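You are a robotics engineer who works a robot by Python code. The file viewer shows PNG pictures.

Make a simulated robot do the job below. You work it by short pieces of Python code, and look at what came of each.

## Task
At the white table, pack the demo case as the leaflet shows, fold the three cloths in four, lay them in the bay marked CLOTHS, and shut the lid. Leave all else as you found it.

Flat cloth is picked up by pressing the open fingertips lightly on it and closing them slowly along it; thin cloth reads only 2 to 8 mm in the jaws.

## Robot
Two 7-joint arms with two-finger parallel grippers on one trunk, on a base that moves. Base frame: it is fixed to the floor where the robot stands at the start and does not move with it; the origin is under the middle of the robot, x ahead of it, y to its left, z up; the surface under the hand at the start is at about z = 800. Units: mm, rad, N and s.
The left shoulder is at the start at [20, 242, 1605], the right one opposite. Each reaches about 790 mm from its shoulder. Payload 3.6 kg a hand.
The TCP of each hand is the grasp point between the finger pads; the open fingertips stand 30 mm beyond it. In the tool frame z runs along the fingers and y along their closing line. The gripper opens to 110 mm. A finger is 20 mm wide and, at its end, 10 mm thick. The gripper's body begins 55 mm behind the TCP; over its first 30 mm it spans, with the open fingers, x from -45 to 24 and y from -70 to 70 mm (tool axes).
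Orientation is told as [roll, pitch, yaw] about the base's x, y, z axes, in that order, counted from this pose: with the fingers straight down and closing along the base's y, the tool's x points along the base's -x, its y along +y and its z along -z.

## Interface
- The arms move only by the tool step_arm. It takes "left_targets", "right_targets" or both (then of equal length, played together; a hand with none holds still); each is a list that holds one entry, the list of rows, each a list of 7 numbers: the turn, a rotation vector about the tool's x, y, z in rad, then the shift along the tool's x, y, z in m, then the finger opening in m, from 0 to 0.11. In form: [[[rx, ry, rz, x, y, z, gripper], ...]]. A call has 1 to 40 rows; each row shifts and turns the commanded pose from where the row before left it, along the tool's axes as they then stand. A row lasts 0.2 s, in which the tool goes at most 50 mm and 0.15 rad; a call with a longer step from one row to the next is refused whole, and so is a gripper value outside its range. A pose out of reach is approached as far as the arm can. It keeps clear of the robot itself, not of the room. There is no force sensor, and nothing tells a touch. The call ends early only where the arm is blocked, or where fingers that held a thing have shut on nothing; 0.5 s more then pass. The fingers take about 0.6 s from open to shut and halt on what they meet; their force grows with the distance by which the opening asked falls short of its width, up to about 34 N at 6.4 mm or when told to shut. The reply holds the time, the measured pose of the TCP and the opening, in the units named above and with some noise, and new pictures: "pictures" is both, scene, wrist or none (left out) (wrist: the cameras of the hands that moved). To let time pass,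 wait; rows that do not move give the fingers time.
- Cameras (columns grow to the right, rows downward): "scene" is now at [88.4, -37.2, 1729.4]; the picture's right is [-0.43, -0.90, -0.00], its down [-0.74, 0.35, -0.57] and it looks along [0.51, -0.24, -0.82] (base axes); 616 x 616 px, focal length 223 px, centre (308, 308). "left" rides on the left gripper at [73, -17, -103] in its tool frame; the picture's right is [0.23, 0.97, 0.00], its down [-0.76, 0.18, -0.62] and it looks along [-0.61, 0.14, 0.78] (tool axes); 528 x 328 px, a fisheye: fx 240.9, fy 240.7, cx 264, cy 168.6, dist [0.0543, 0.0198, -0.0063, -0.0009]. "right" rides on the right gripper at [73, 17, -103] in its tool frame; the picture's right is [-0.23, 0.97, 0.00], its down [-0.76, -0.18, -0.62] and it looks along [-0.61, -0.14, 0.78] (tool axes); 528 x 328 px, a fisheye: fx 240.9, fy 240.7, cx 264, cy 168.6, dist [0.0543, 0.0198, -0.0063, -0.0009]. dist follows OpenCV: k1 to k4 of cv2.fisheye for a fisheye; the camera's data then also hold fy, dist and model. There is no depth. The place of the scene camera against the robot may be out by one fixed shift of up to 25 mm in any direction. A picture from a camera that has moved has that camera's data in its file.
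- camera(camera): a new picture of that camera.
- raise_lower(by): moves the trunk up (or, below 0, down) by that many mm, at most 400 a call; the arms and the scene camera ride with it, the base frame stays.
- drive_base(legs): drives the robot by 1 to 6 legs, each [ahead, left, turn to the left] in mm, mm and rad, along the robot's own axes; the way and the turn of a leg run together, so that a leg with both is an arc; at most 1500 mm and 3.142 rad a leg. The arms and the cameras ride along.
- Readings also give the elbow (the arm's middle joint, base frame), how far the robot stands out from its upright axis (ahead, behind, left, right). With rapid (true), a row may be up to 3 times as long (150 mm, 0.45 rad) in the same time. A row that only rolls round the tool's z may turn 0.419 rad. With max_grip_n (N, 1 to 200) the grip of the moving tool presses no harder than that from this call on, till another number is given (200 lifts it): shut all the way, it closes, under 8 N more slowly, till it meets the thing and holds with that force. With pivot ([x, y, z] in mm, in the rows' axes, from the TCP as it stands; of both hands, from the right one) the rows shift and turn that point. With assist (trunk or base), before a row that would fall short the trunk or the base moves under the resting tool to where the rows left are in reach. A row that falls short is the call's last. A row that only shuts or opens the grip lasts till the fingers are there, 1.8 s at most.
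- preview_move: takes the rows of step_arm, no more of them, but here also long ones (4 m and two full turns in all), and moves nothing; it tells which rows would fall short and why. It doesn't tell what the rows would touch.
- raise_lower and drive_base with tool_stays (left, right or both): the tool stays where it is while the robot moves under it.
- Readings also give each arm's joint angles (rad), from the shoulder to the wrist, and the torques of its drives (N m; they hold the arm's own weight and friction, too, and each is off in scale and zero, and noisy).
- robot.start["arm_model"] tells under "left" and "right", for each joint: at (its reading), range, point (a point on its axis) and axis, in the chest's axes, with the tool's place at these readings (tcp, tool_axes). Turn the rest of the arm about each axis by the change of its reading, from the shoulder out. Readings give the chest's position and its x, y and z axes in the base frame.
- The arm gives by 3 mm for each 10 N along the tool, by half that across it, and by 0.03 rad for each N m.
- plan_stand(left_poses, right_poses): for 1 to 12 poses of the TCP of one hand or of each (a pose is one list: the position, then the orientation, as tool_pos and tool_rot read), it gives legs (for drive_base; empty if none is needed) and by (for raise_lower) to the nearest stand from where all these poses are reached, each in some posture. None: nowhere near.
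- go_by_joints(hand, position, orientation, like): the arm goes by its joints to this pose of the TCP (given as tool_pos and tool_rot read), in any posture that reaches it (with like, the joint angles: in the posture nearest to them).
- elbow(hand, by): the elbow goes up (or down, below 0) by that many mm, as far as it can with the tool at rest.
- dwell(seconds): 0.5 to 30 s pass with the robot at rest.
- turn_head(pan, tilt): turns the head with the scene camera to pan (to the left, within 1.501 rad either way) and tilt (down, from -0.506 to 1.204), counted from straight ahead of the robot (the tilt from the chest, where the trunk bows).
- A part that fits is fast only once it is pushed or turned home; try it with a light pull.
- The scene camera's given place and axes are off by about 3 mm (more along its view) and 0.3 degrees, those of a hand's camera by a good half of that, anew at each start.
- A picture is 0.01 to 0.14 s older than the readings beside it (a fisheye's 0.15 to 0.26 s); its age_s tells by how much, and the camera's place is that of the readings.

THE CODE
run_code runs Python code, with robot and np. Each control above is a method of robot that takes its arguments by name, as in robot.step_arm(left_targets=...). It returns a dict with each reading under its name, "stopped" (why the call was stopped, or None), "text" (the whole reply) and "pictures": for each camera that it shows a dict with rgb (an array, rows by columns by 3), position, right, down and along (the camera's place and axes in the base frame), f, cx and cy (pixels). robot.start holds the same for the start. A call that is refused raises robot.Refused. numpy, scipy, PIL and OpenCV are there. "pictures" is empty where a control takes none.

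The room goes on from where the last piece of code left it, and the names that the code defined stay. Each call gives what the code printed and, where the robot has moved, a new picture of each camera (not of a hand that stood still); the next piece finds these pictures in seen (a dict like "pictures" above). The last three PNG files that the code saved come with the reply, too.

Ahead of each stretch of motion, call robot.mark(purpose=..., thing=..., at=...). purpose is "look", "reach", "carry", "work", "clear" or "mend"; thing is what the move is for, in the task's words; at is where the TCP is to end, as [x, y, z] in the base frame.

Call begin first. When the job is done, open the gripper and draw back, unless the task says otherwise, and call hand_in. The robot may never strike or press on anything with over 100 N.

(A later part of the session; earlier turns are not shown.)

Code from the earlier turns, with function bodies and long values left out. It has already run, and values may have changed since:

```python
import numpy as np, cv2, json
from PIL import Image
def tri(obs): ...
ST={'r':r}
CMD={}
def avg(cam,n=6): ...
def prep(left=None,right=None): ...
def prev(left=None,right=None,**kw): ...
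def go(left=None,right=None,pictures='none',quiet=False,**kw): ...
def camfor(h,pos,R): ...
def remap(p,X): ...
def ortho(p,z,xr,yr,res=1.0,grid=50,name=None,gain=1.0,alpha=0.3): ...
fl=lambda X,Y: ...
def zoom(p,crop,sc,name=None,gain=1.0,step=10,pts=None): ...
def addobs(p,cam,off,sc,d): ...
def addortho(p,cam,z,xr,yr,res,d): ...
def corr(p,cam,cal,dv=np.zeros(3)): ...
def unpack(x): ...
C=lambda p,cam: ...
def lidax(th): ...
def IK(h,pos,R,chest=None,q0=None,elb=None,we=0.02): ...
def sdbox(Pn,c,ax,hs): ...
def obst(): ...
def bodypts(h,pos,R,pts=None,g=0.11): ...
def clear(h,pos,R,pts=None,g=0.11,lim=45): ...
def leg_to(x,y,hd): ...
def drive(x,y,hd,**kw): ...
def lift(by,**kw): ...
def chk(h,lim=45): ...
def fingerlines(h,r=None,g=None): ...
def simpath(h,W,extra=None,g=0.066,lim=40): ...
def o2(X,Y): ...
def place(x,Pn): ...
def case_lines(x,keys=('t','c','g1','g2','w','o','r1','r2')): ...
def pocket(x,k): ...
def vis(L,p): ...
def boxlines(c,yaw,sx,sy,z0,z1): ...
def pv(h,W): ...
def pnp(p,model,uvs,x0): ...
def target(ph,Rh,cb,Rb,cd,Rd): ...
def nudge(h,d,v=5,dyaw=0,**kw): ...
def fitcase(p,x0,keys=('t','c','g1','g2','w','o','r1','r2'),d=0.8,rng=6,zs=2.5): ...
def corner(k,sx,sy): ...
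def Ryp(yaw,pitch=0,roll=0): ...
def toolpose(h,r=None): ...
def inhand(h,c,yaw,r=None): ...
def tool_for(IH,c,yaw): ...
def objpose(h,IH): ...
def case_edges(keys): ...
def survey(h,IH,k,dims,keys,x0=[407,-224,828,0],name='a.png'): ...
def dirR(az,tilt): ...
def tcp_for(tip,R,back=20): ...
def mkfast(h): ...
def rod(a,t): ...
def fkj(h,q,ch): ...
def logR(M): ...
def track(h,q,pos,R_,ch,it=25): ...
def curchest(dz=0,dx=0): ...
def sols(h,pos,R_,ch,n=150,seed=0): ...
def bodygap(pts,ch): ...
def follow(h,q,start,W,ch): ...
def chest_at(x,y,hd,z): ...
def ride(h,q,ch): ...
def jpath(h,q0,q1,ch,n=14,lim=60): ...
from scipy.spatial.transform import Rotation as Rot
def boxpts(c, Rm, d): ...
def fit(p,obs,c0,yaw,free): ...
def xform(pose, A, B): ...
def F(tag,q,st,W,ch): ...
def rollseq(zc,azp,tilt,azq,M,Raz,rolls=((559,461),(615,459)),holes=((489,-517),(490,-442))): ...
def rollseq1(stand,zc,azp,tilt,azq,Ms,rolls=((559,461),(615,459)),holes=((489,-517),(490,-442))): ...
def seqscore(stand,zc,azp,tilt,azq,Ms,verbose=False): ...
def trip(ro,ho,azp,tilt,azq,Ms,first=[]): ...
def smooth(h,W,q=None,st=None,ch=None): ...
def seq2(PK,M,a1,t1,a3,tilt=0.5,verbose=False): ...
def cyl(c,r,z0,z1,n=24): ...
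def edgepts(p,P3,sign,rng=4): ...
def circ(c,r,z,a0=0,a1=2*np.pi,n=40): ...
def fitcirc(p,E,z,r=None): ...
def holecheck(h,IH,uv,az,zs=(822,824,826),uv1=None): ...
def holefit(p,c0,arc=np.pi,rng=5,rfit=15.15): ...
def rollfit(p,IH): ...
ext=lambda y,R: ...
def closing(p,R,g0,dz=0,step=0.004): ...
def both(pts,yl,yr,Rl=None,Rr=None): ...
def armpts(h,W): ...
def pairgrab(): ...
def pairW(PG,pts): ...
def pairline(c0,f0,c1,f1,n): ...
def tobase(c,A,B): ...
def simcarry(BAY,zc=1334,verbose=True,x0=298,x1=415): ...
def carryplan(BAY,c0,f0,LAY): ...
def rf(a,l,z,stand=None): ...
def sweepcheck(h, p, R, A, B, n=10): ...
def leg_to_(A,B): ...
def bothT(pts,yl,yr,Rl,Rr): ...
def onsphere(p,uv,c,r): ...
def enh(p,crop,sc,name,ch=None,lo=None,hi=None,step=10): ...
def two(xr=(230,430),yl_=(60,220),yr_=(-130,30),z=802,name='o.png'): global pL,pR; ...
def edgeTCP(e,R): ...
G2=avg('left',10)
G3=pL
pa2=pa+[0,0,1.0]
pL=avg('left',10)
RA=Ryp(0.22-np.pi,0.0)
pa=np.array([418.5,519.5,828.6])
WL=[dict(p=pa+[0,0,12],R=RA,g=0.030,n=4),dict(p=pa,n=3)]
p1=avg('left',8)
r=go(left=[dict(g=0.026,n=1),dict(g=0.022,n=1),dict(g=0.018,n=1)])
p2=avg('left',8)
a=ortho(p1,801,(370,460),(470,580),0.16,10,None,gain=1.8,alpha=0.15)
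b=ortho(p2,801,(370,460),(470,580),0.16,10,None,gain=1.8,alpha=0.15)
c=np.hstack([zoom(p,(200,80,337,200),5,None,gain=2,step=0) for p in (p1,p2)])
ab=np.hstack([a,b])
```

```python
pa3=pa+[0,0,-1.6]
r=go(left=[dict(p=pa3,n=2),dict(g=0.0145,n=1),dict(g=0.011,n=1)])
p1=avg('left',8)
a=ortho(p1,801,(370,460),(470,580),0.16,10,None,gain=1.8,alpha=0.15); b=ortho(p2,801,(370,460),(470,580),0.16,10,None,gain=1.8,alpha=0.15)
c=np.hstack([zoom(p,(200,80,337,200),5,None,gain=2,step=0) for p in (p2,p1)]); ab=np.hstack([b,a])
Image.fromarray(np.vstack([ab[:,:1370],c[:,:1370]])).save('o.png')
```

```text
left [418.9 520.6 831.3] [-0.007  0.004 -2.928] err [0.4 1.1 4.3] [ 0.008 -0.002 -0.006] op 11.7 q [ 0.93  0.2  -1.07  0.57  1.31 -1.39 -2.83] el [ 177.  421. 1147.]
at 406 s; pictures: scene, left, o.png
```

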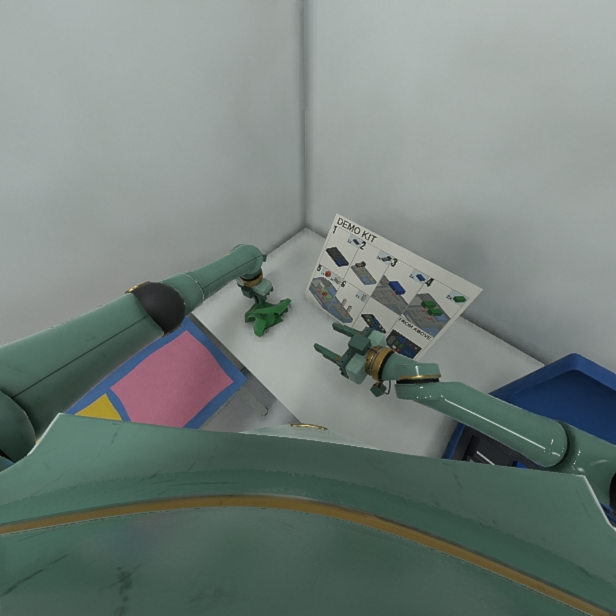

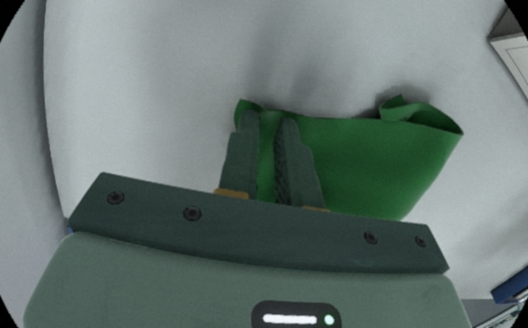

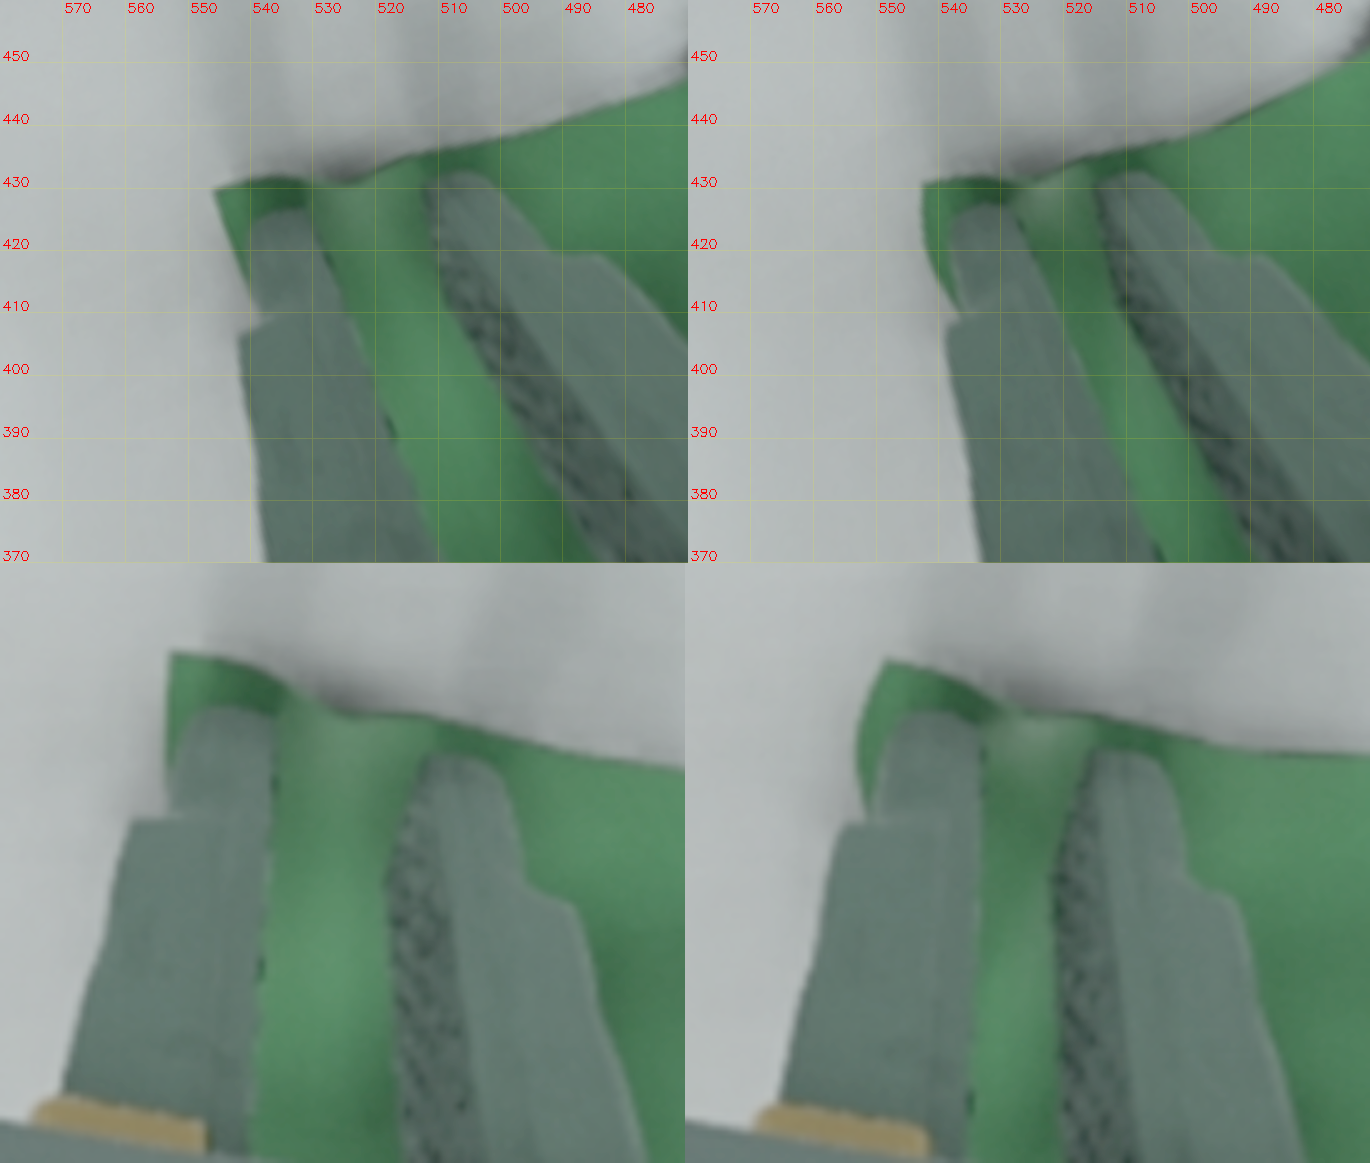

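```python
r=go(left=[dict(g=0.006,n=1),dict(g=0.0,n=1),dict(n=1)])
p2=avg('left',8)
c=np.hstack([zoom(p,(200,80,337,200),5,None,gain=2,step=0) for p in (p1,p2)])
Image.fromarray(c).save('o.png')
```

```text
left [419.1 520.5 831.3] [-0.002  0.003 -2.923] err [0.6 1.  4.3] [ 0.003 -0.002 -0.001] op 4.8 q [ 0.93  0.2  -1.06  0.57  1.32 -1.39 -2.83] el [ 177.  422. 1147.]
at 411 s; pictures: scene, left, o.png
```

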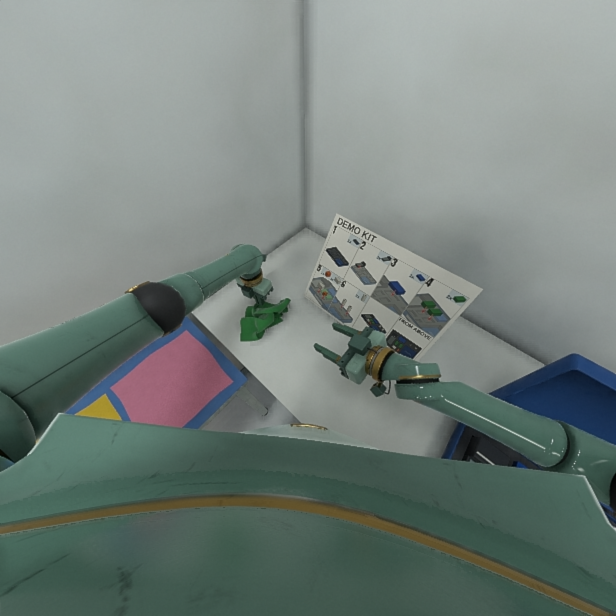

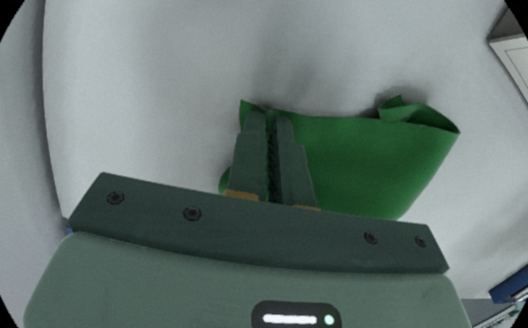

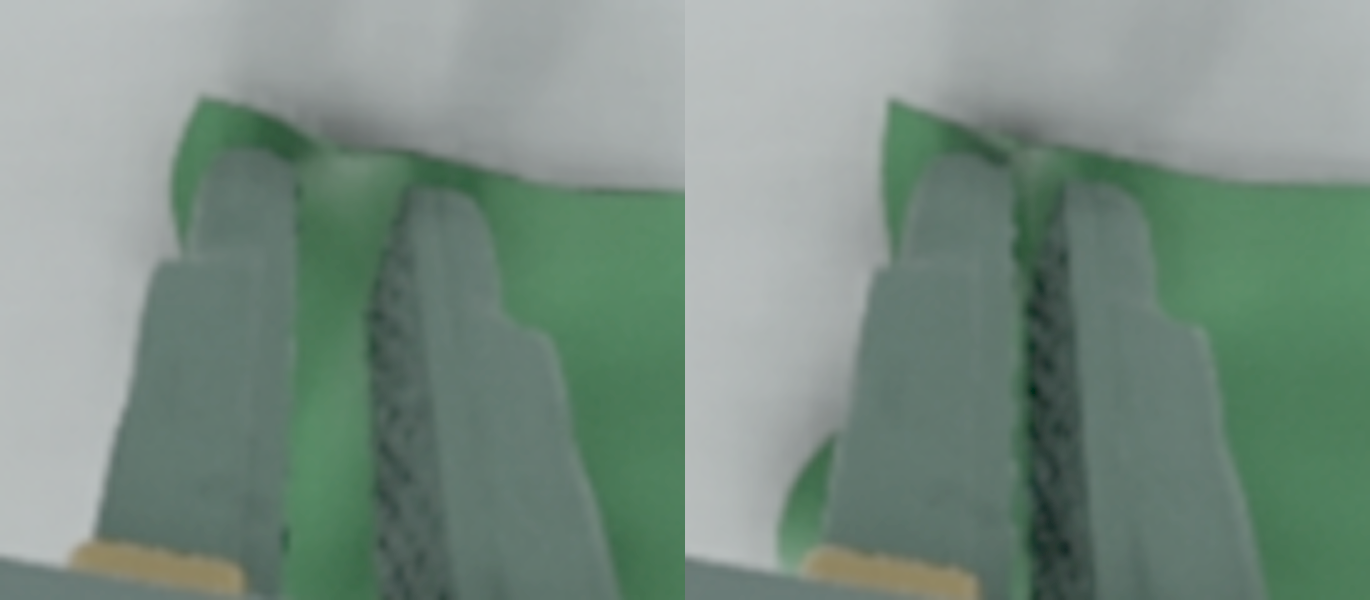

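```python
r=go(left=[dict(p=pa+[0,0,4],n=2),dict(p=pa+[0,0,25],n=2)])
p2=avg('left',8); ps=avg('scene',8); pR=avg('right',8)
a=zoom(p2,(200,70,400,220),4,None,gain=2,step=0); b=ortho(ps,803,(260,560),(360,600),0.5,20,None,gain=1.4,alpha=0.12)
Image.fromarray(np.hstack([a,b])).save('o.png')
```

```text
left [418.2 518.8 854.1] [ 0.     0.002 -2.923] err [-0.3 -0.7  0.5] [ 0.    -0.002 -0.001] op 1.8 q [ 0.92  0.28 -1.05  0.77  1.34 -1.51 -2.7 ] el [ 158.  438. 1146.]
at 413 s; pictures: scene, left, o.png
```

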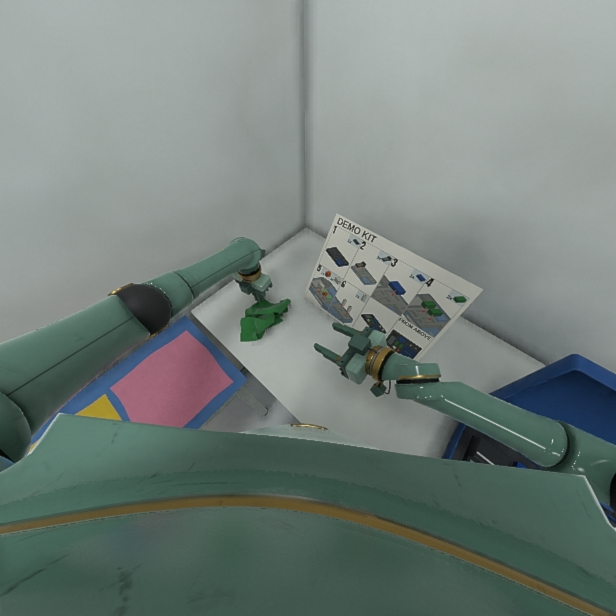

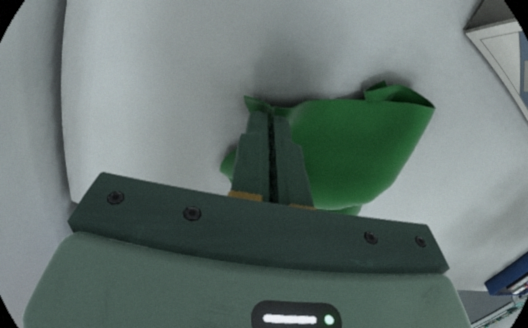

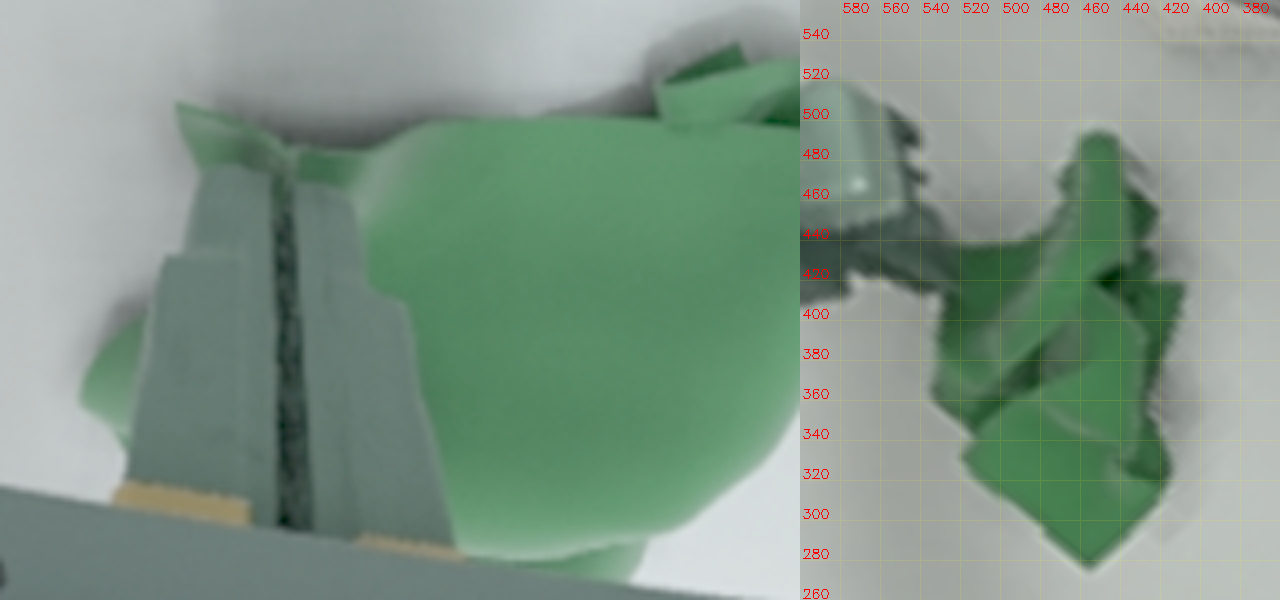

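```python
GS3=ps; G5r=pR
cur=ST['r']['robot x, y, heading']
def ring(c,r,z): 
    t=np.linspace(0,2*np.pi,60); return np.c_[c[0]+r*np.cos(t),c[1]+r*np.sin(t),np.full(60,z)]
segs=[ring(cur,r_,800) for r_ in (60,100,140)]+[np.c_[np.full(40,232),np.linspace(-300,500,40),np.full(40,800)]]
zoom(G2,(0,0,264,260),4,'o.png',gain=1.5,step=0,pts=segs)
for S_ in ((105,29,0.618),(102,28,0.8),(100,28,0.9)):
  for yaw,lean in ((1.57,0.5),(1.57,0.7),(2.2,0.5),(2.44,0.4),(0.87,0.5)):
    RB=Ryp(yaw,-lean); pB=np.array([306,457,804.])-30*RB[:,2]
    b=xform([pB+[0,0,-2],RB,0],S_,cur)
    WR=[dict(p=b[0]+[0,-40,90],R=b[1],n=10),dict(p=b[0],n=3)]
    import io,contextlib
    with contextlib.redirect_stdout(io.StringIO()): tR=prev(right=WR)['text'].split('\n')[0][:110]
    print(S_,yaw,lean,'R:',tR,smooth('right',WR)[4])
```

```text
(105, 29, 0.618) 1.57 0.5 R: right hand would fall short: row 13 (row 13: the arm would meet the robot's body; short by 33.0 mm and 0.0 rad [ 0.72 -0.4  -1.36  0.56  0.71 -0.81  0.45]
(105, 29, 0.618) 1.57 0.7 R: right hand would fall short: row 13 (row 13: the arm would meet the robot's body; short by 11.0 mm and 0.0 rad [ 0.65 -0.36 -1.38  0.63  0.49 -0.57  0.48]
(105, 29, 0.618) 2.2 0.5 R: right hand would fall short: row 12, 13 (row 12: the arm would meet the robot's body; short by 7.0 mm and 0.0  [ 0.91 -0.4  -1.77  0.43  1.73 -0.72 -0.6 ]
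(105, 29, 0.618) 2.44 0.4 R: right hand would fall short: row 12, 13 (row 12: joint 2 at its end (1 is at the shoulder); short by 32.0 mm a [ 0.86 -0.4  -1.44  0.41  1.43 -0.96 -0.73]
(105, 29, 0.618) 0.87 0.5 R: right hand would fall short: row 11, 12, 13 (row 11: the arm would meet the robot's body; short by 21.0 mm and [ 0.67 -0.4  -1.41  0.59  0.4  -1.21  1.54]
(102, 28, 0.8) 1.57 0.5 R: every row is in reach [ 0.7  -0.22 -1.28  0.81  0.65 -0.93  0.63]
(102, 28, 0.8) 1.57 0.7 R: every row is in reach [ 0.6  -0.13 -1.26  0.94  0.37 -0.73  0.69]
(102, 28, 0.8) 2.2 0.5 R: every row is in reach [ 0.91 -0.26 -1.57  0.52  1.59 -0.78 -0.52]
(102, 28, 0.8) 2.44 0.4 R: right hand would fall short: row 13 (row 13: joint 2 at its end (1 is at the shoulder); short by 15.0 mm and 0 [ 0.95 -0.35 -1.62  0.33  1.79 -0.96 -0.79]
(102, 28, 0.8) 0.87 0.5 R: right hand would fall short: row 13 (row 13: the arm would meet the robot's body; short by 22.0 mm and 0.0 rad [ 0.86 -0.4  -1.79  0.6   0.79 -1.12  1.76]
(100, 28, 0.9) 1.57 0.5 R: every row is in reach [ 0.67 -0.09 -1.24  0.97  0.62 -1.01  0.73]
(100, 28, 0.9) 1.57 0.7 R: every row is in reach [ 0.56 -0.02 -1.2   1.07  0.32 -0.8   0.77]
(100, 28, 0.9) 2.2 0.5 R: every row is in reach [ 0.92 -0.06 -1.6   0.78  1.47 -0.76 -0.27]
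(100, 28, 0.9) 2.44 0.4 R: every row is in reach [ 0.98 -0.22 -1.66  0.49  1.79 -0.92 -0.68]
(100, 28, 0.9) 0.87 0.5 R: every row is in reach [ 0.54 -0.4  -0.88  0.71  0.03 -1.23  1.45]
at 413 s; pictures: scene, o.png
```

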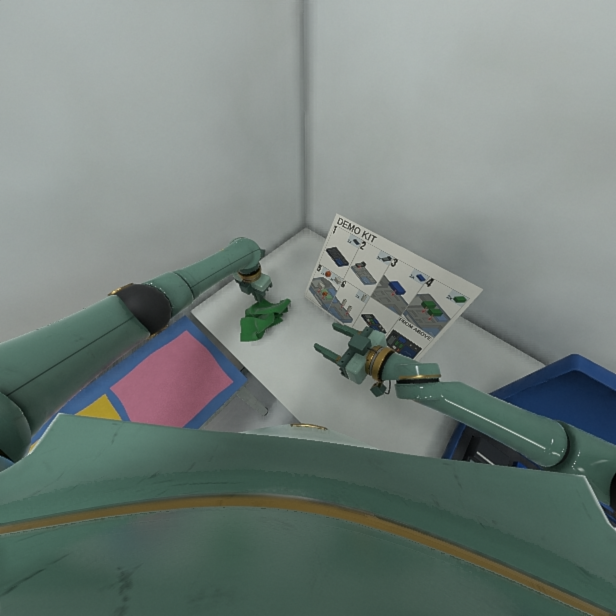

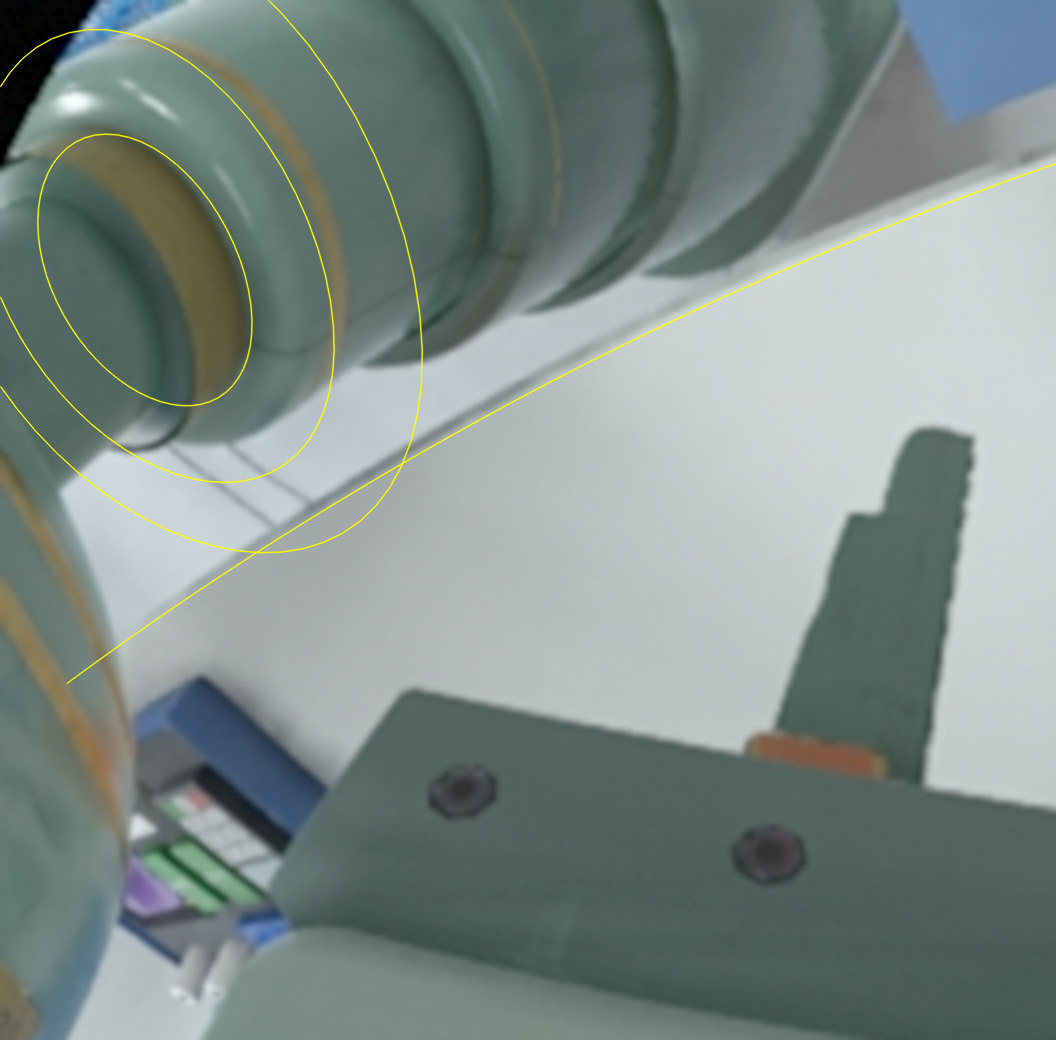

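```python
robot.mark(purpose="reach",thing="green cloth",at=[310,445,830])
PU3=(101,28,0.85)
tipA=CMD['left'][0]+30*CMD['left'][1][:,2]; print(tipA)
az=np.radians(32); Rl=Rot.from_rotvec(0.5*np.array([np.sin(az),-np.cos(az),0])).as_matrix()@Ryp(-2.65); print(Rl[:,2])
tipA2=tipA+[-6,0,8]
WL=[dict(p=tipA2-30*Rl[:,2],R=Rl,n=5)]
print(prev(left=WL)['text'],smooth('left',WL))
a=xform([WL[0]['p'],Rl,0],PU3,cur); W2=WL+[dict(p=a[0],R=a[1],n=6)]
print(prev(left=W2)['text'],smooth('left',W2))
```

```text
[418.5 519.5 823.6]
[ 0.40657592  0.25405683 -0.87758256]
5 rows: every row is in reach
every row is in reach (np.float64(0.18), np.float64(0.42), 0.1, np.float64(2.8), array([ 0.64,  0.57, -1.05,  1.39,  0.76, -1.11, -2.13]), 114)
11 rows: every row is in reach
every row is in reach (np.float64(0.18), np.float64(0.42), 0.1, np.float64(4.0), array([ 0.79,  0.24, -1.14,  1.06,  0.8 , -1.03, -2.37]), 90)
at 413 s; pictures: scene
```

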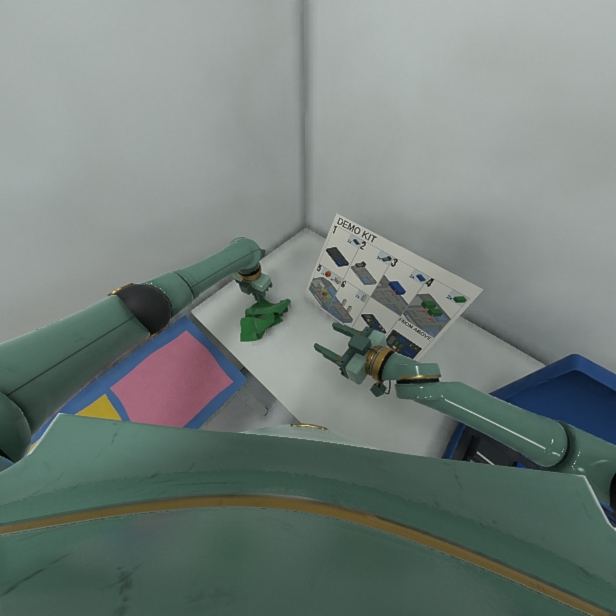

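```python
az=np.radians(8); Rl=Rot.from_rotvec(0.48*np.array([np.sin(az),-np.cos(az),0])).as_matrix()@Ryp(-2.72)
tipA2=tipA+[-6,4,8]
WL=[dict(p=tipA2-30*Rl[:,2],R=Rl,n=4)]
a=xform([WL[0]['p'],Rl,0],PU3,cur); W2=WL+[dict(p=a[0],R=a[1],n=9)]
for yaw,lean in ((1.57,0.35),(1.57,0.45),(1.35,0.45)):
    RB=Ryp(yaw,-lean); pB=np.array([310,459,804.])-30*RB[:,2]
    b=xform([pB+[0,0,-2],RB,0],PU3,cur)
    WR=[dict(p=b[0]+[0,-40,90],R=b[1],n=10),dict(p=b[0],n=3)]
    print(yaw,lean,prev(left=W2,right=WR)['text'][:200],smooth('left',W2),smooth('right',WR))
```

```text
13 rows: every row is in reach
1.57 0.35 every row is in reach (np.float64(0.19), np.float64(0.23), 0.3, np.float64(3.6), array([ 0.81,  0.24, -1.04,  0.94,  1.12, -0.98, -2.77]), 92) (np.float64(0.29), np.float64(0.13), 0.2, np.float64(6.2), array([ 0.78, -0.27, -1.27,  0.68,  0.83, -1.07,  0.6 ]), -2)
13 rows: every row is in reach
1.57 0.45 every row is in reach (np.float64(0.19), np.float64(0.23), 0.3, np.float64(3.6), array([ 0.81,  0.24, -1.04,  0.94,  1.12, -0.98, -2.77]), 92) (np.float64(0.25), np.float64(0.21), 0.1, np.float64(5.6), array([ 0.72, -0.19, -1.26,  0.82,  0.71, -1.01,  0.65]), 9)
13 rows: every row is in reach
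1.35 0.45 every row is in reach (np.float64(0.19), np.float64(0.23), 0.3, np.float64(3.6), array([ 0.81,  0.24, -1.04,  0.94,  1.12, -0.98, -2.77]), 92) (np.float64(0.26), np.float64(0.15), 0.1, np.float64(5.8), array([ 0.66, -0.25, -1.16,  0.8 ,  0.51, -1.09,  0.91]), -4)
at 413 s; pictures: scene
```

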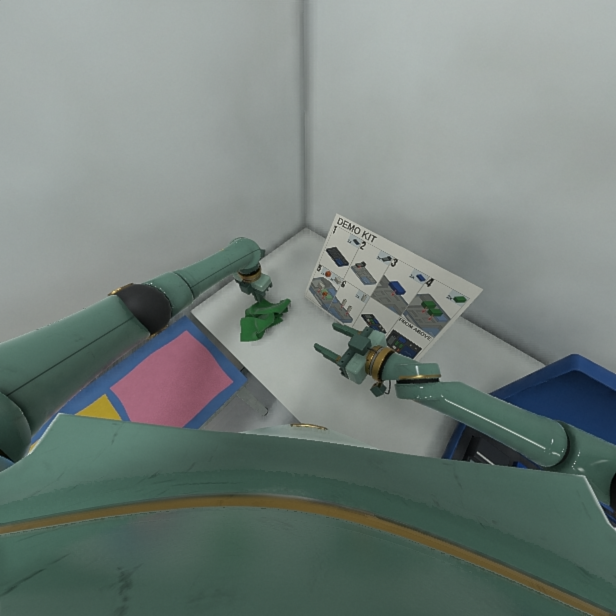

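```python
from scipy.spatial import cKDTree
def handbox(p,R):
    g=np.array([[x,y,z] for x in np.linspace(-45,24,6) for y in np.linspace(-70,70,11) for z in np.linspace(-55,-105,5)])
    w=np.array([[45*np.cos(t),45*np.sin(t),z] for t in np.linspace(0,6.28,12) for z in np.linspace(-105,-235,8)])
    return p+np.vstack([g,w])@R.T
def hgap(pl_,Rl_,pr_,Rr_): return cKDTree(handbox(pl_,Rl_)).query(handbox(pr_,Rr_))[0].min().round()
for yl_,dt in ((-2.72,[-6,4,8]),(-2.3,[-6,4,8]),(-2.3,[-4,14,18]),(-2.1,[-4,14,18])):
    Rl=Rot.from_rotvec(0.48*np.array([np.sin(az),-np.cos(az),0])).as_matrix()@Ryp(yl_)
    pl_=tipA+dt-30*Rl[:,2]
    out=[]
    for lean in (0.45,0.55):
        RB=Ryp(1.57,-lean); pB=np.array([310,459,804.])-30*RB[:,2]
        out+=[hgap(pl_,Rl,pB,RB),hgap(pl_,Rl,pB+[0,-15,35],RB)]
    a=xform([pl_,Rl,0],PU3,cur); W2=[dict(p=pl_,R=Rl,n=7),dict(p=a[0],R=a[1],n=6)]
    print(yl_,dt,out,smooth('left',W2))
```

```text
-2.72 [-6, 4, 8] [np.float64(3.0), np.float64(4.0), np.float64(4.0), np.float64(6.0)] (np.float64(0.11), np.float64(0.23), 0.0, np.float64(3.6), array([ 0.81,  0.24, -1.03,  0.94,  1.12, -0.98, -2.77]), 92)
-2.3 [-6, 4, 8] [np.float64(4.0), np.float64(6.0), np.float64(5.0), np.float64(4.0)] (np.float64(0.1), np.float64(0.39), 0.0, np.float64(4.0), array([ 0.79,  0.23, -0.98,  0.94,  1.1 , -1.  , -2.37]), 90)
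-2.3 [-4, 14, 18] [np.float64(8.0), np.float64(7.0), np.float64(15.0), np.float64(13.0)] (np.float64(0.1), np.float64(0.38), 0.0, np.float64(3.9), array([ 0.81,  0.23, -0.97,  0.93,  1.13, -1.02, -2.38]), 91)
-2.1 [-4, 14, 18] [np.float64(16.0), np.float64(18.0), np.float64(25.0), np.float64(25.0)] (np.float64(0.12), np.float64(0.41), 0.0, np.float64(4.1), array([ 0.8 ,  0.23, -0.95,  0.93,  1.12, -1.03, -2.19]), 90)
at 413 s; pictures: none, as the robot has not moved
```

```python
for tip,azd,ln,yl_ in (([412,565,865],10,0.58,-2.3),([412,560,860],10,0.55,-2.2),([415,560,865],5,0.55,-2.1),([410,570,870],10,0.6,-2.2)):
    az=np.radians(azd); Rl=Rot.from_rotvec(ln*np.array([np.sin(az),-np.cos(az),0])).as_matrix()@Ryp(yl_)
    pl_=np.array(tip,float)-30*Rl[:,2]
    out=[]
    for lean in (0.45,0.55):
        RB=Ryp(1.57,-lean); pB=np.array([310,459,804.])-30*RB[:,2]
        out+=[hgap(pl_,Rl,pB,RB),hgap(pl_,Rl,pB+[0,-15,35],RB)]
    a=xform([pl_,Rl,0],PU3,cur); W2=[dict(p=pl_,R=Rl,n=7),dict(p=a[0],R=a[1],n=6)]
    print(tip,out,smooth('left',W2),round(np.linalg.norm(np.array(tip)-[330,518,805])))
```

```text
[412, 565, 865] [np.float64(31.0), np.float64(30.0), np.float64(42.0), np.float64(40.0)] (np.float64(0.11), np.float64(0.38), 0.0, np.float64(4.1), array([ 0.81,  0.3 , -0.93,  0.98,  1.15, -0.95, -2.47]), 103) 112
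[412, 560, 860] [np.float64(33.0), np.float64(32.0), np.float64(43.0), np.float64(40.0)] (np.float64(0.11), np.float64(0.39), 0.0, np.float64(4.2), array([ 0.81,  0.28, -0.93,  0.96,  1.14, -0.98, -2.35]), 100) 107
[415, 560, 865] [np.float64(47.0), np.float64(45.0), np.float64(57.0), np.float64(53.0)] (np.float64(0.1), np.float64(0.39), 0.0, np.float64(4.1), array([ 0.82,  0.27, -0.9 ,  0.92,  1.22, -1.01, -2.31]), 98) 112
[410, 570, 870] [np.float64(42.0), np.float64(40.0), np.float64(53.0), np.float64(49.0)] (np.float64(0.12), np.float64(0.39), 0.0, np.float64(4.3), array([ 0.8 ,  0.31, -0.91,  1.  ,  1.16, -0.94, -2.39]), 105) 115
at 413 s; pictures: none, as the robot has not moved
```

```python
az=np.radians(5); Rl=Rot.from_rotvec(0.55*np.array([np.sin(az),-np.cos(az),0])).as_matrix()@Ryp(-2.1)
pl_=np.array([415,560,865.])-30*Rl[:,2]
r=go(left=[dict(p=pl_,R=Rl,n=7)])
print(r['left_opening'])
if r['left_opening']>0.8 and not ST['bad']:
    r=drive(*PU3,tool_stays='left')
    ps=avg('scene',8); pR=avg('right',8); pL=avg('left',8)
    ortho(ps,803,(240,560),(360,600),0.35,20,'o.png',gain=1.4,alpha=0.12)
```

```text
left [399.5 558.5 891.5] [ 0.466  0.305 -2.033] err [ 0.1 -0.1  0.9] [-0.003 -0.001 -0.007] op 1.6 q [ 0.62  0.64 -0.83  1.3   1.19 -0.99 -2.07] el [  29.  476. 1124.]
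1.6
leg [-3.88  2.28  0.23] base [100.1, 27.2, 0.852] [640.0, 320.0, 380.0, 510.0] chest [115.2, 40.7, 1335.1]
left [402.1 558.  890.8] [ 0.463  0.305 -2.028] op 1.6 q [ 0.83  0.27 -0.92  0.92  1.23 -1.   -2.3 ] el [  52.  427. 1129.]
right [351.7 251.3 985.1] [-0.005 -1.15   1.831] op 60.3 q [ 0.3   0.77 -1.12  2.14  0.21 -0.48  0.62] el [ 505. -182. 1102.]
stopped: None t 417.0
at 417 s; pictures: scene, right, left, o.png
```

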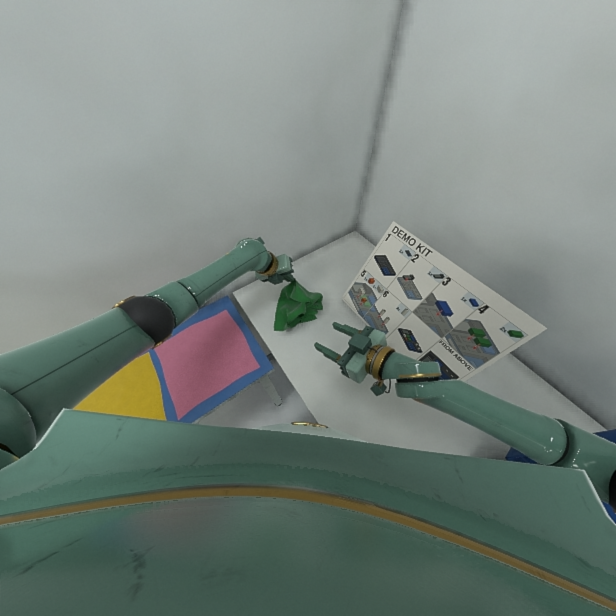

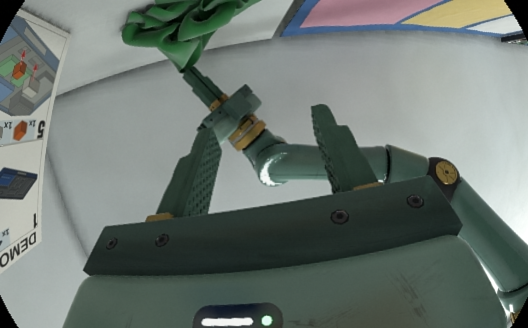

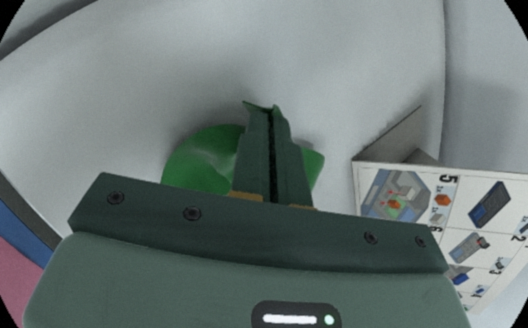

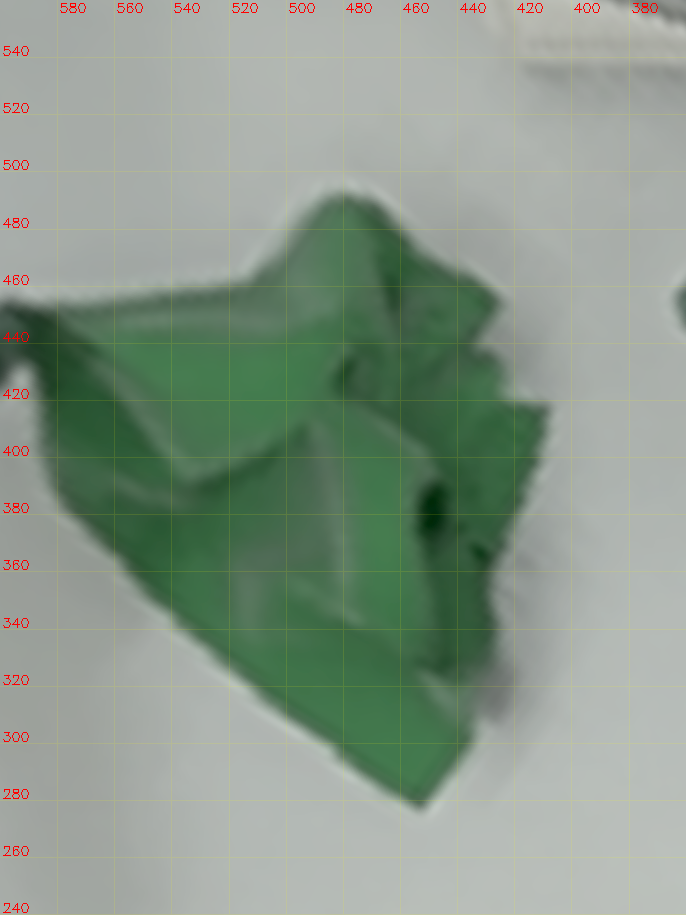

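```python
RB=Ryp(2.25,-0.45); pB=edgeTCP([314,468,800],RB); print(pB)
ph=pB-45*RB[:,2]
WR=[dict(p=[350,360,945],R=Ryp(2.05,-0.78),n=4),dict(p=ph,R=RB,g=0.042,n=4),dict(p=pB+[0,0,-3],n=3)]
print(prev(right=WR)['text'],smooth('right',WR),hgap(CMD['left'][0],CMD['left'][1],pB,RB),hgap(CMD['left'][0],CMD['left'][1],ph,RB))
robot.mark(purpose="reach",thing="green cloth",at=pB.round().tolist())
```

```text
[316.54064508 464.85308685 831.36306841]
11 rows: right hand would fall short: row 11 (row 11: the arm is stretched; short by 7.0 mm and 0.0 rad; the last pose is in reach with the trunk moved by -100.0 mm; with assist the robot looks for a place from which the rows are in reach)
right hand would fall short: row 11 (row 11: the arm is stretched; short by 7.0 mm and 0.0 rad; the last pose is in reach with the trunk moved by -100.0 mm; with assist the robot looks for a place from which the rows are in reach) (np.float64(0.31), np.float64(0.02), 51.8, np.float64(8.1), array([ 0.93, -0.38, -1.58,  0.25,  1.77, -0.83, -0.71]), -18) 5.0 3.0
at 417 s; pictures: scene
```

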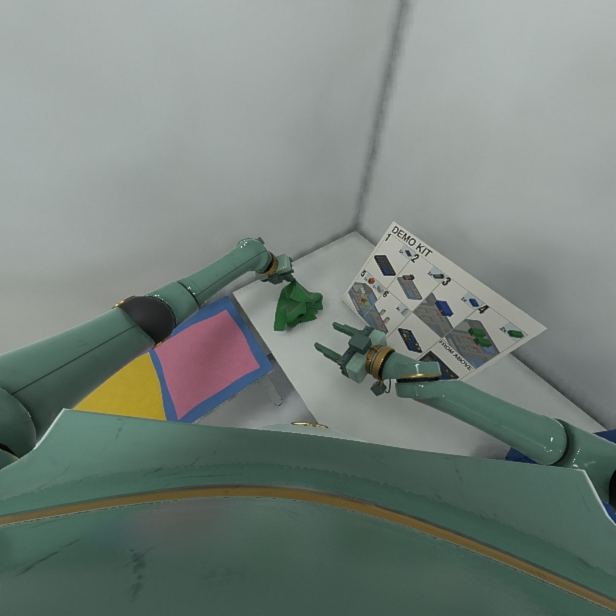

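```python
def qprev(**k):
    with contextlib.redirect_stdout(io.StringIO()): return prev(**k)['text'].split('\n')[0][:120]
for yaw in (1.8,2.0,2.2):
  for lean in (0.5,0.6,0.7):
    RB=Ryp(yaw,-lean); pB=edgeTCP([313,466,800],RB); ph=pB-45*RB[:,2]
    WR=[dict(p=[350,360,945],R=Ryp((1.83+yaw)/2,-0.85),n=4),dict(p=ph,R=RB,g=0.042,n=4),dict(p=pB+[0,0,-4],n=3)]
    print(yaw,lean,qprev(right=WR),smooth('right',WR)[4],hgap(CMD['left'][0],CMD['left'][1],pB,RB),hgap(CMD['left'][0],CMD['left'][1],ph,RB),clear('right',pB,RB,g=0.042,lim=45)[1:])
```

```text
1.8 0.5 every row is in reach [ 0.83 -0.21 -1.43  0.67  1.   -0.78  0.25] 25.0 24.0 []
1.8 0.6 every row is in reach [ 0.8  -0.13 -1.44  0.78  0.9  -0.67  0.29] 35.0 36.0 []
1.8 0.7 every row is in reach [ 0.77 -0.08 -1.46  0.84  0.79 -0.54  0.33] 45.0 47.0 [(39, 'cam', 'table')]
2.0 0.5 every row is in reach [ 0.9  -0.23 -1.56  0.58  1.36 -0.71 -0.14] 14.0 14.0 []
2.0 0.6 every row is in reach [ 0.89 -0.15 -1.6   0.69  1.34 -0.58 -0.15] 23.0 22.0 []
2.0 0.7 every row is in reach [ 0.89 -0.09 -1.67  0.75  1.38 -0.42 -0.22] 33.0 33.0 [(39, 'cam', 'table')]
2.2 0.5 every row is in reach [ 0.94 -0.32 -1.65  0.34  1.8  -0.74 -0.66] 5.0 5.0 []
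2.2 0.6 every row is in reach [ 0.93 -0.22 -1.66  0.49  1.85 -0.64 -0.72] 12.0 11.0 []
2.2 0.7 every row is in reach [ 0.9  -0.16 -1.64  0.55  1.96 -0.55 -0.89] 20.0 19.0 [(39, 'cam', 'table')]
at 417 s; pictures: scene
```

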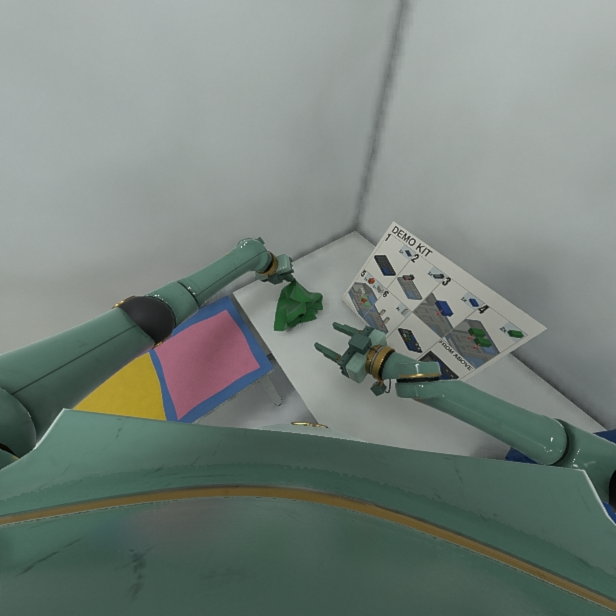

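```python
RB=Ryp(1.95,-0.6); pB=edgeTCP([312,467,800],RB); ph=pB+[5,-18,45]
WR=[dict(p=[345,360,945],R=Ryp(1.9,-0.87),n=3),dict(p=ph,R=RB,g=0.042,n=4)]
print(qprev(right=WR))
r=go(right=WR)
pR=avg('right',12); G6=pR
im=zoom(pR,(150,20,350,170),6,None,gain=1.9,step=0)[::-1,::-1].copy(); Image.fromarray(im).save('o.png')
ortho(pR,801,(250,400),(410,560),0.18,10,'o2.png',gain=1.9,alpha=0.15);
```

```text
every row is in reach
right [320.2 440.6 875.3] [-0.003 -0.599  1.95 ] err [-0.  -0.3 -0.1] [-0.    -0.003 -0.002] op 41.4 q [ 0.9   0.04 -1.51  1.12  1.06 -0.81  0.29] el [ 452.   84. 1129.]
at 419 s; pictures: scene, right, o.png, o2.png
```

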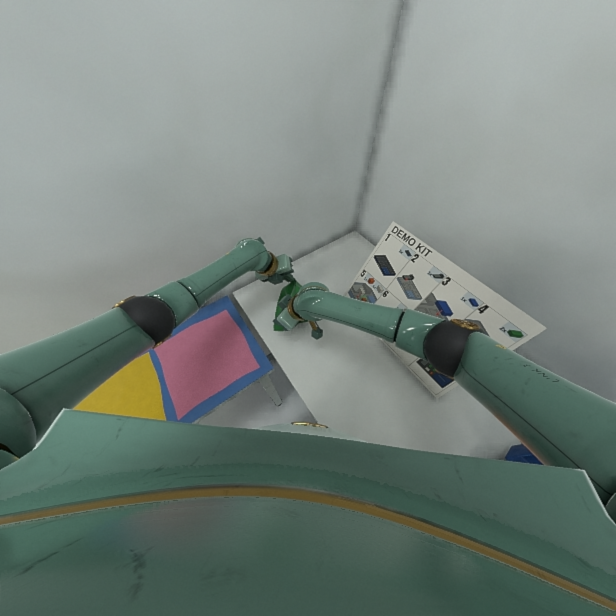

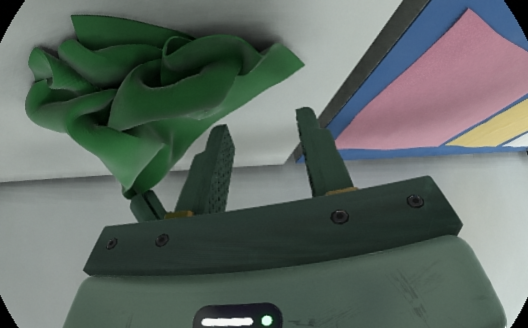

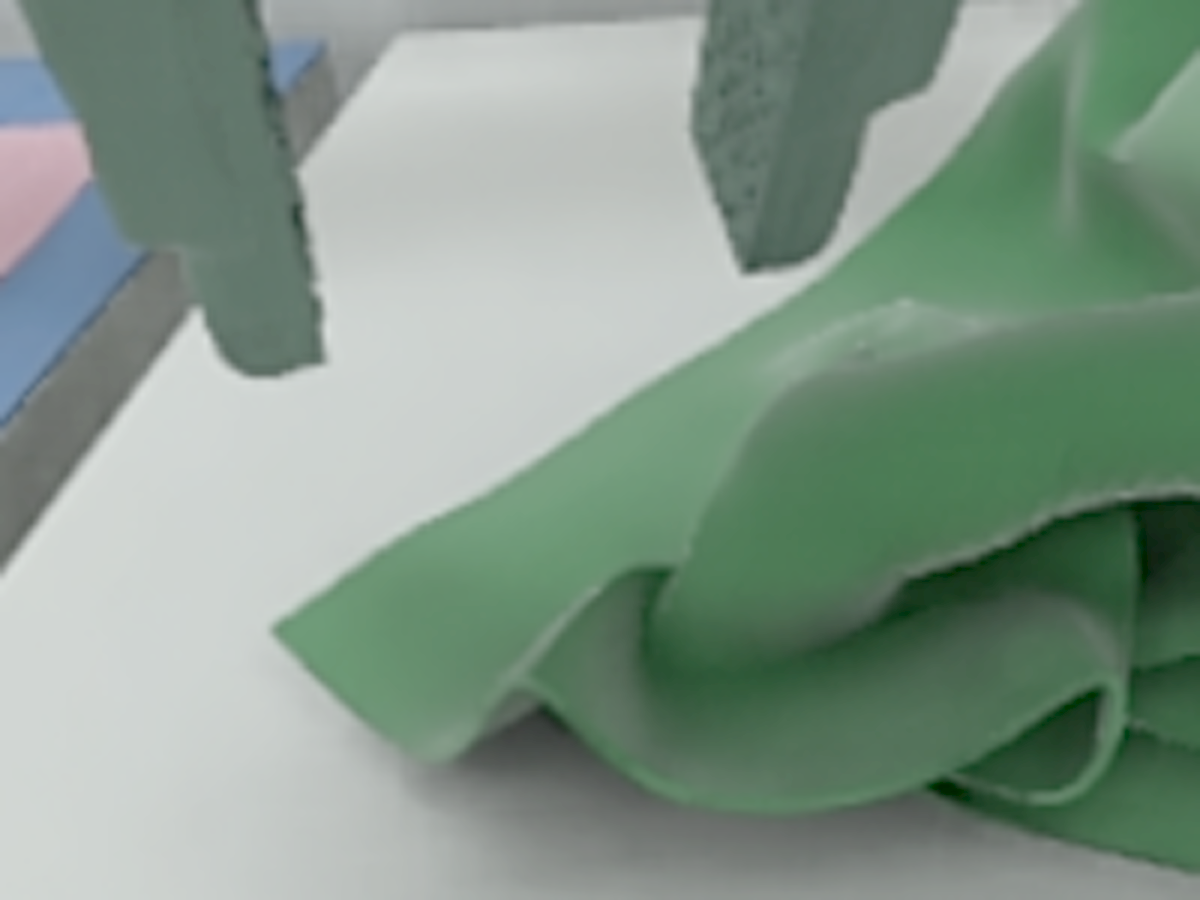

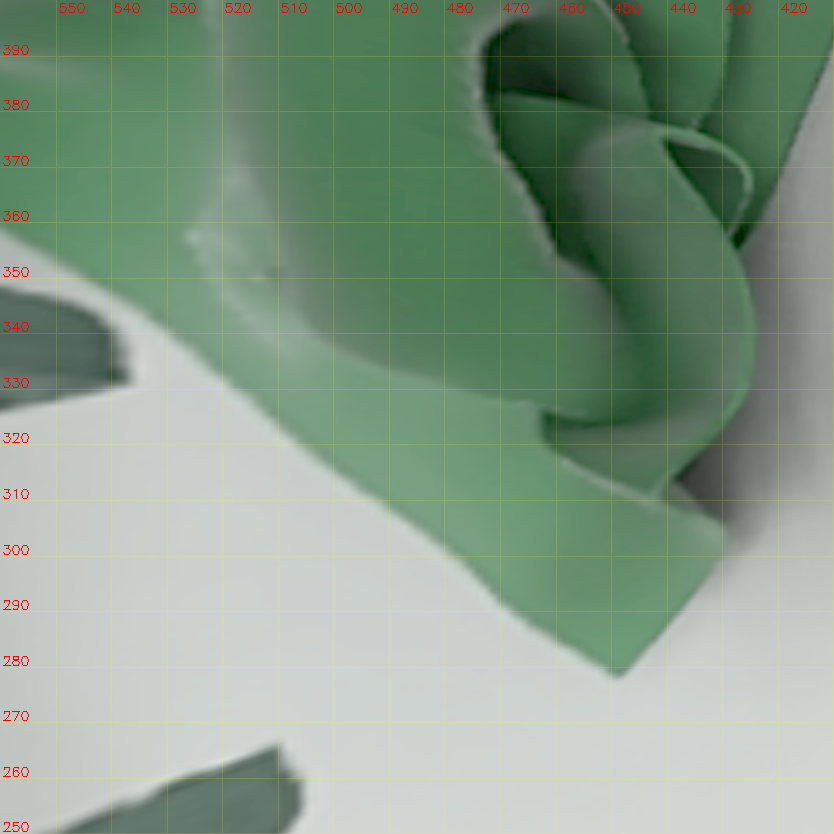

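```python
tipA=CMD['left'][0]+30*CMD['left'][1][:,2]
az=np.radians(5); Rl=Rot.from_rotvec(0.55*np.array([np.sin(az),-np.cos(az),0])).as_matrix()@Ryp(-1.75); pl_=tipA+[0,3,0]-30*Rl[:,2]
RB=Ryp(2.15,-0.62); pB=edgeTCP([309.7,463.8,800],RB)
WL=[dict(p=pl_,R=Rl,n=4)]; WR=[dict(p=pB+[0,0,8],R=RB,g=0.034,n=4)]
print(pB,hgap(pl_,Rl,pB,RB),qprev(left=WL+[dict(n=2)],right=WR+[dict(p=pB+[0,0,-5],n=2)]))
r=go(left=WL,right=WR)
pR=avg('right',12)
im=zoom(pR,(180,40,380,170),6,None,gain=1.9,step=0)[::-1,::-1].copy(); Image.fromarray(im).save('o.png')
ortho(pR,801,(260,360),(420,530),0.14,10,'o2.png',gain=1.9,alpha=0.15);
```

```text
[314.78619535 456.02331026 830.22670531] 31.0 every row is in reach
left [402.5 560.7 891.1] [ 0.534  0.138 -1.715] err [ 0.4 -0.3  0.3] [-0.     0.    -0.003] op 1.6 q [ 0.82  0.26 -0.87  0.9   1.22 -1.02 -1.99] el [  55.  424. 1128.]
right [314.5 455.5 838.2] [ 0.004 -0.623  2.147] err [-0.3 -0.5 -0. ] [ 0.001  0.004 -0.001] op 33.6 q [ 0.87 -0.12 -1.47  0.72  1.46 -0.69 -0.43] el [ 409.  108. 1127.]
at 420 s; pictures: scene, right, left, o.png, o2.png
```

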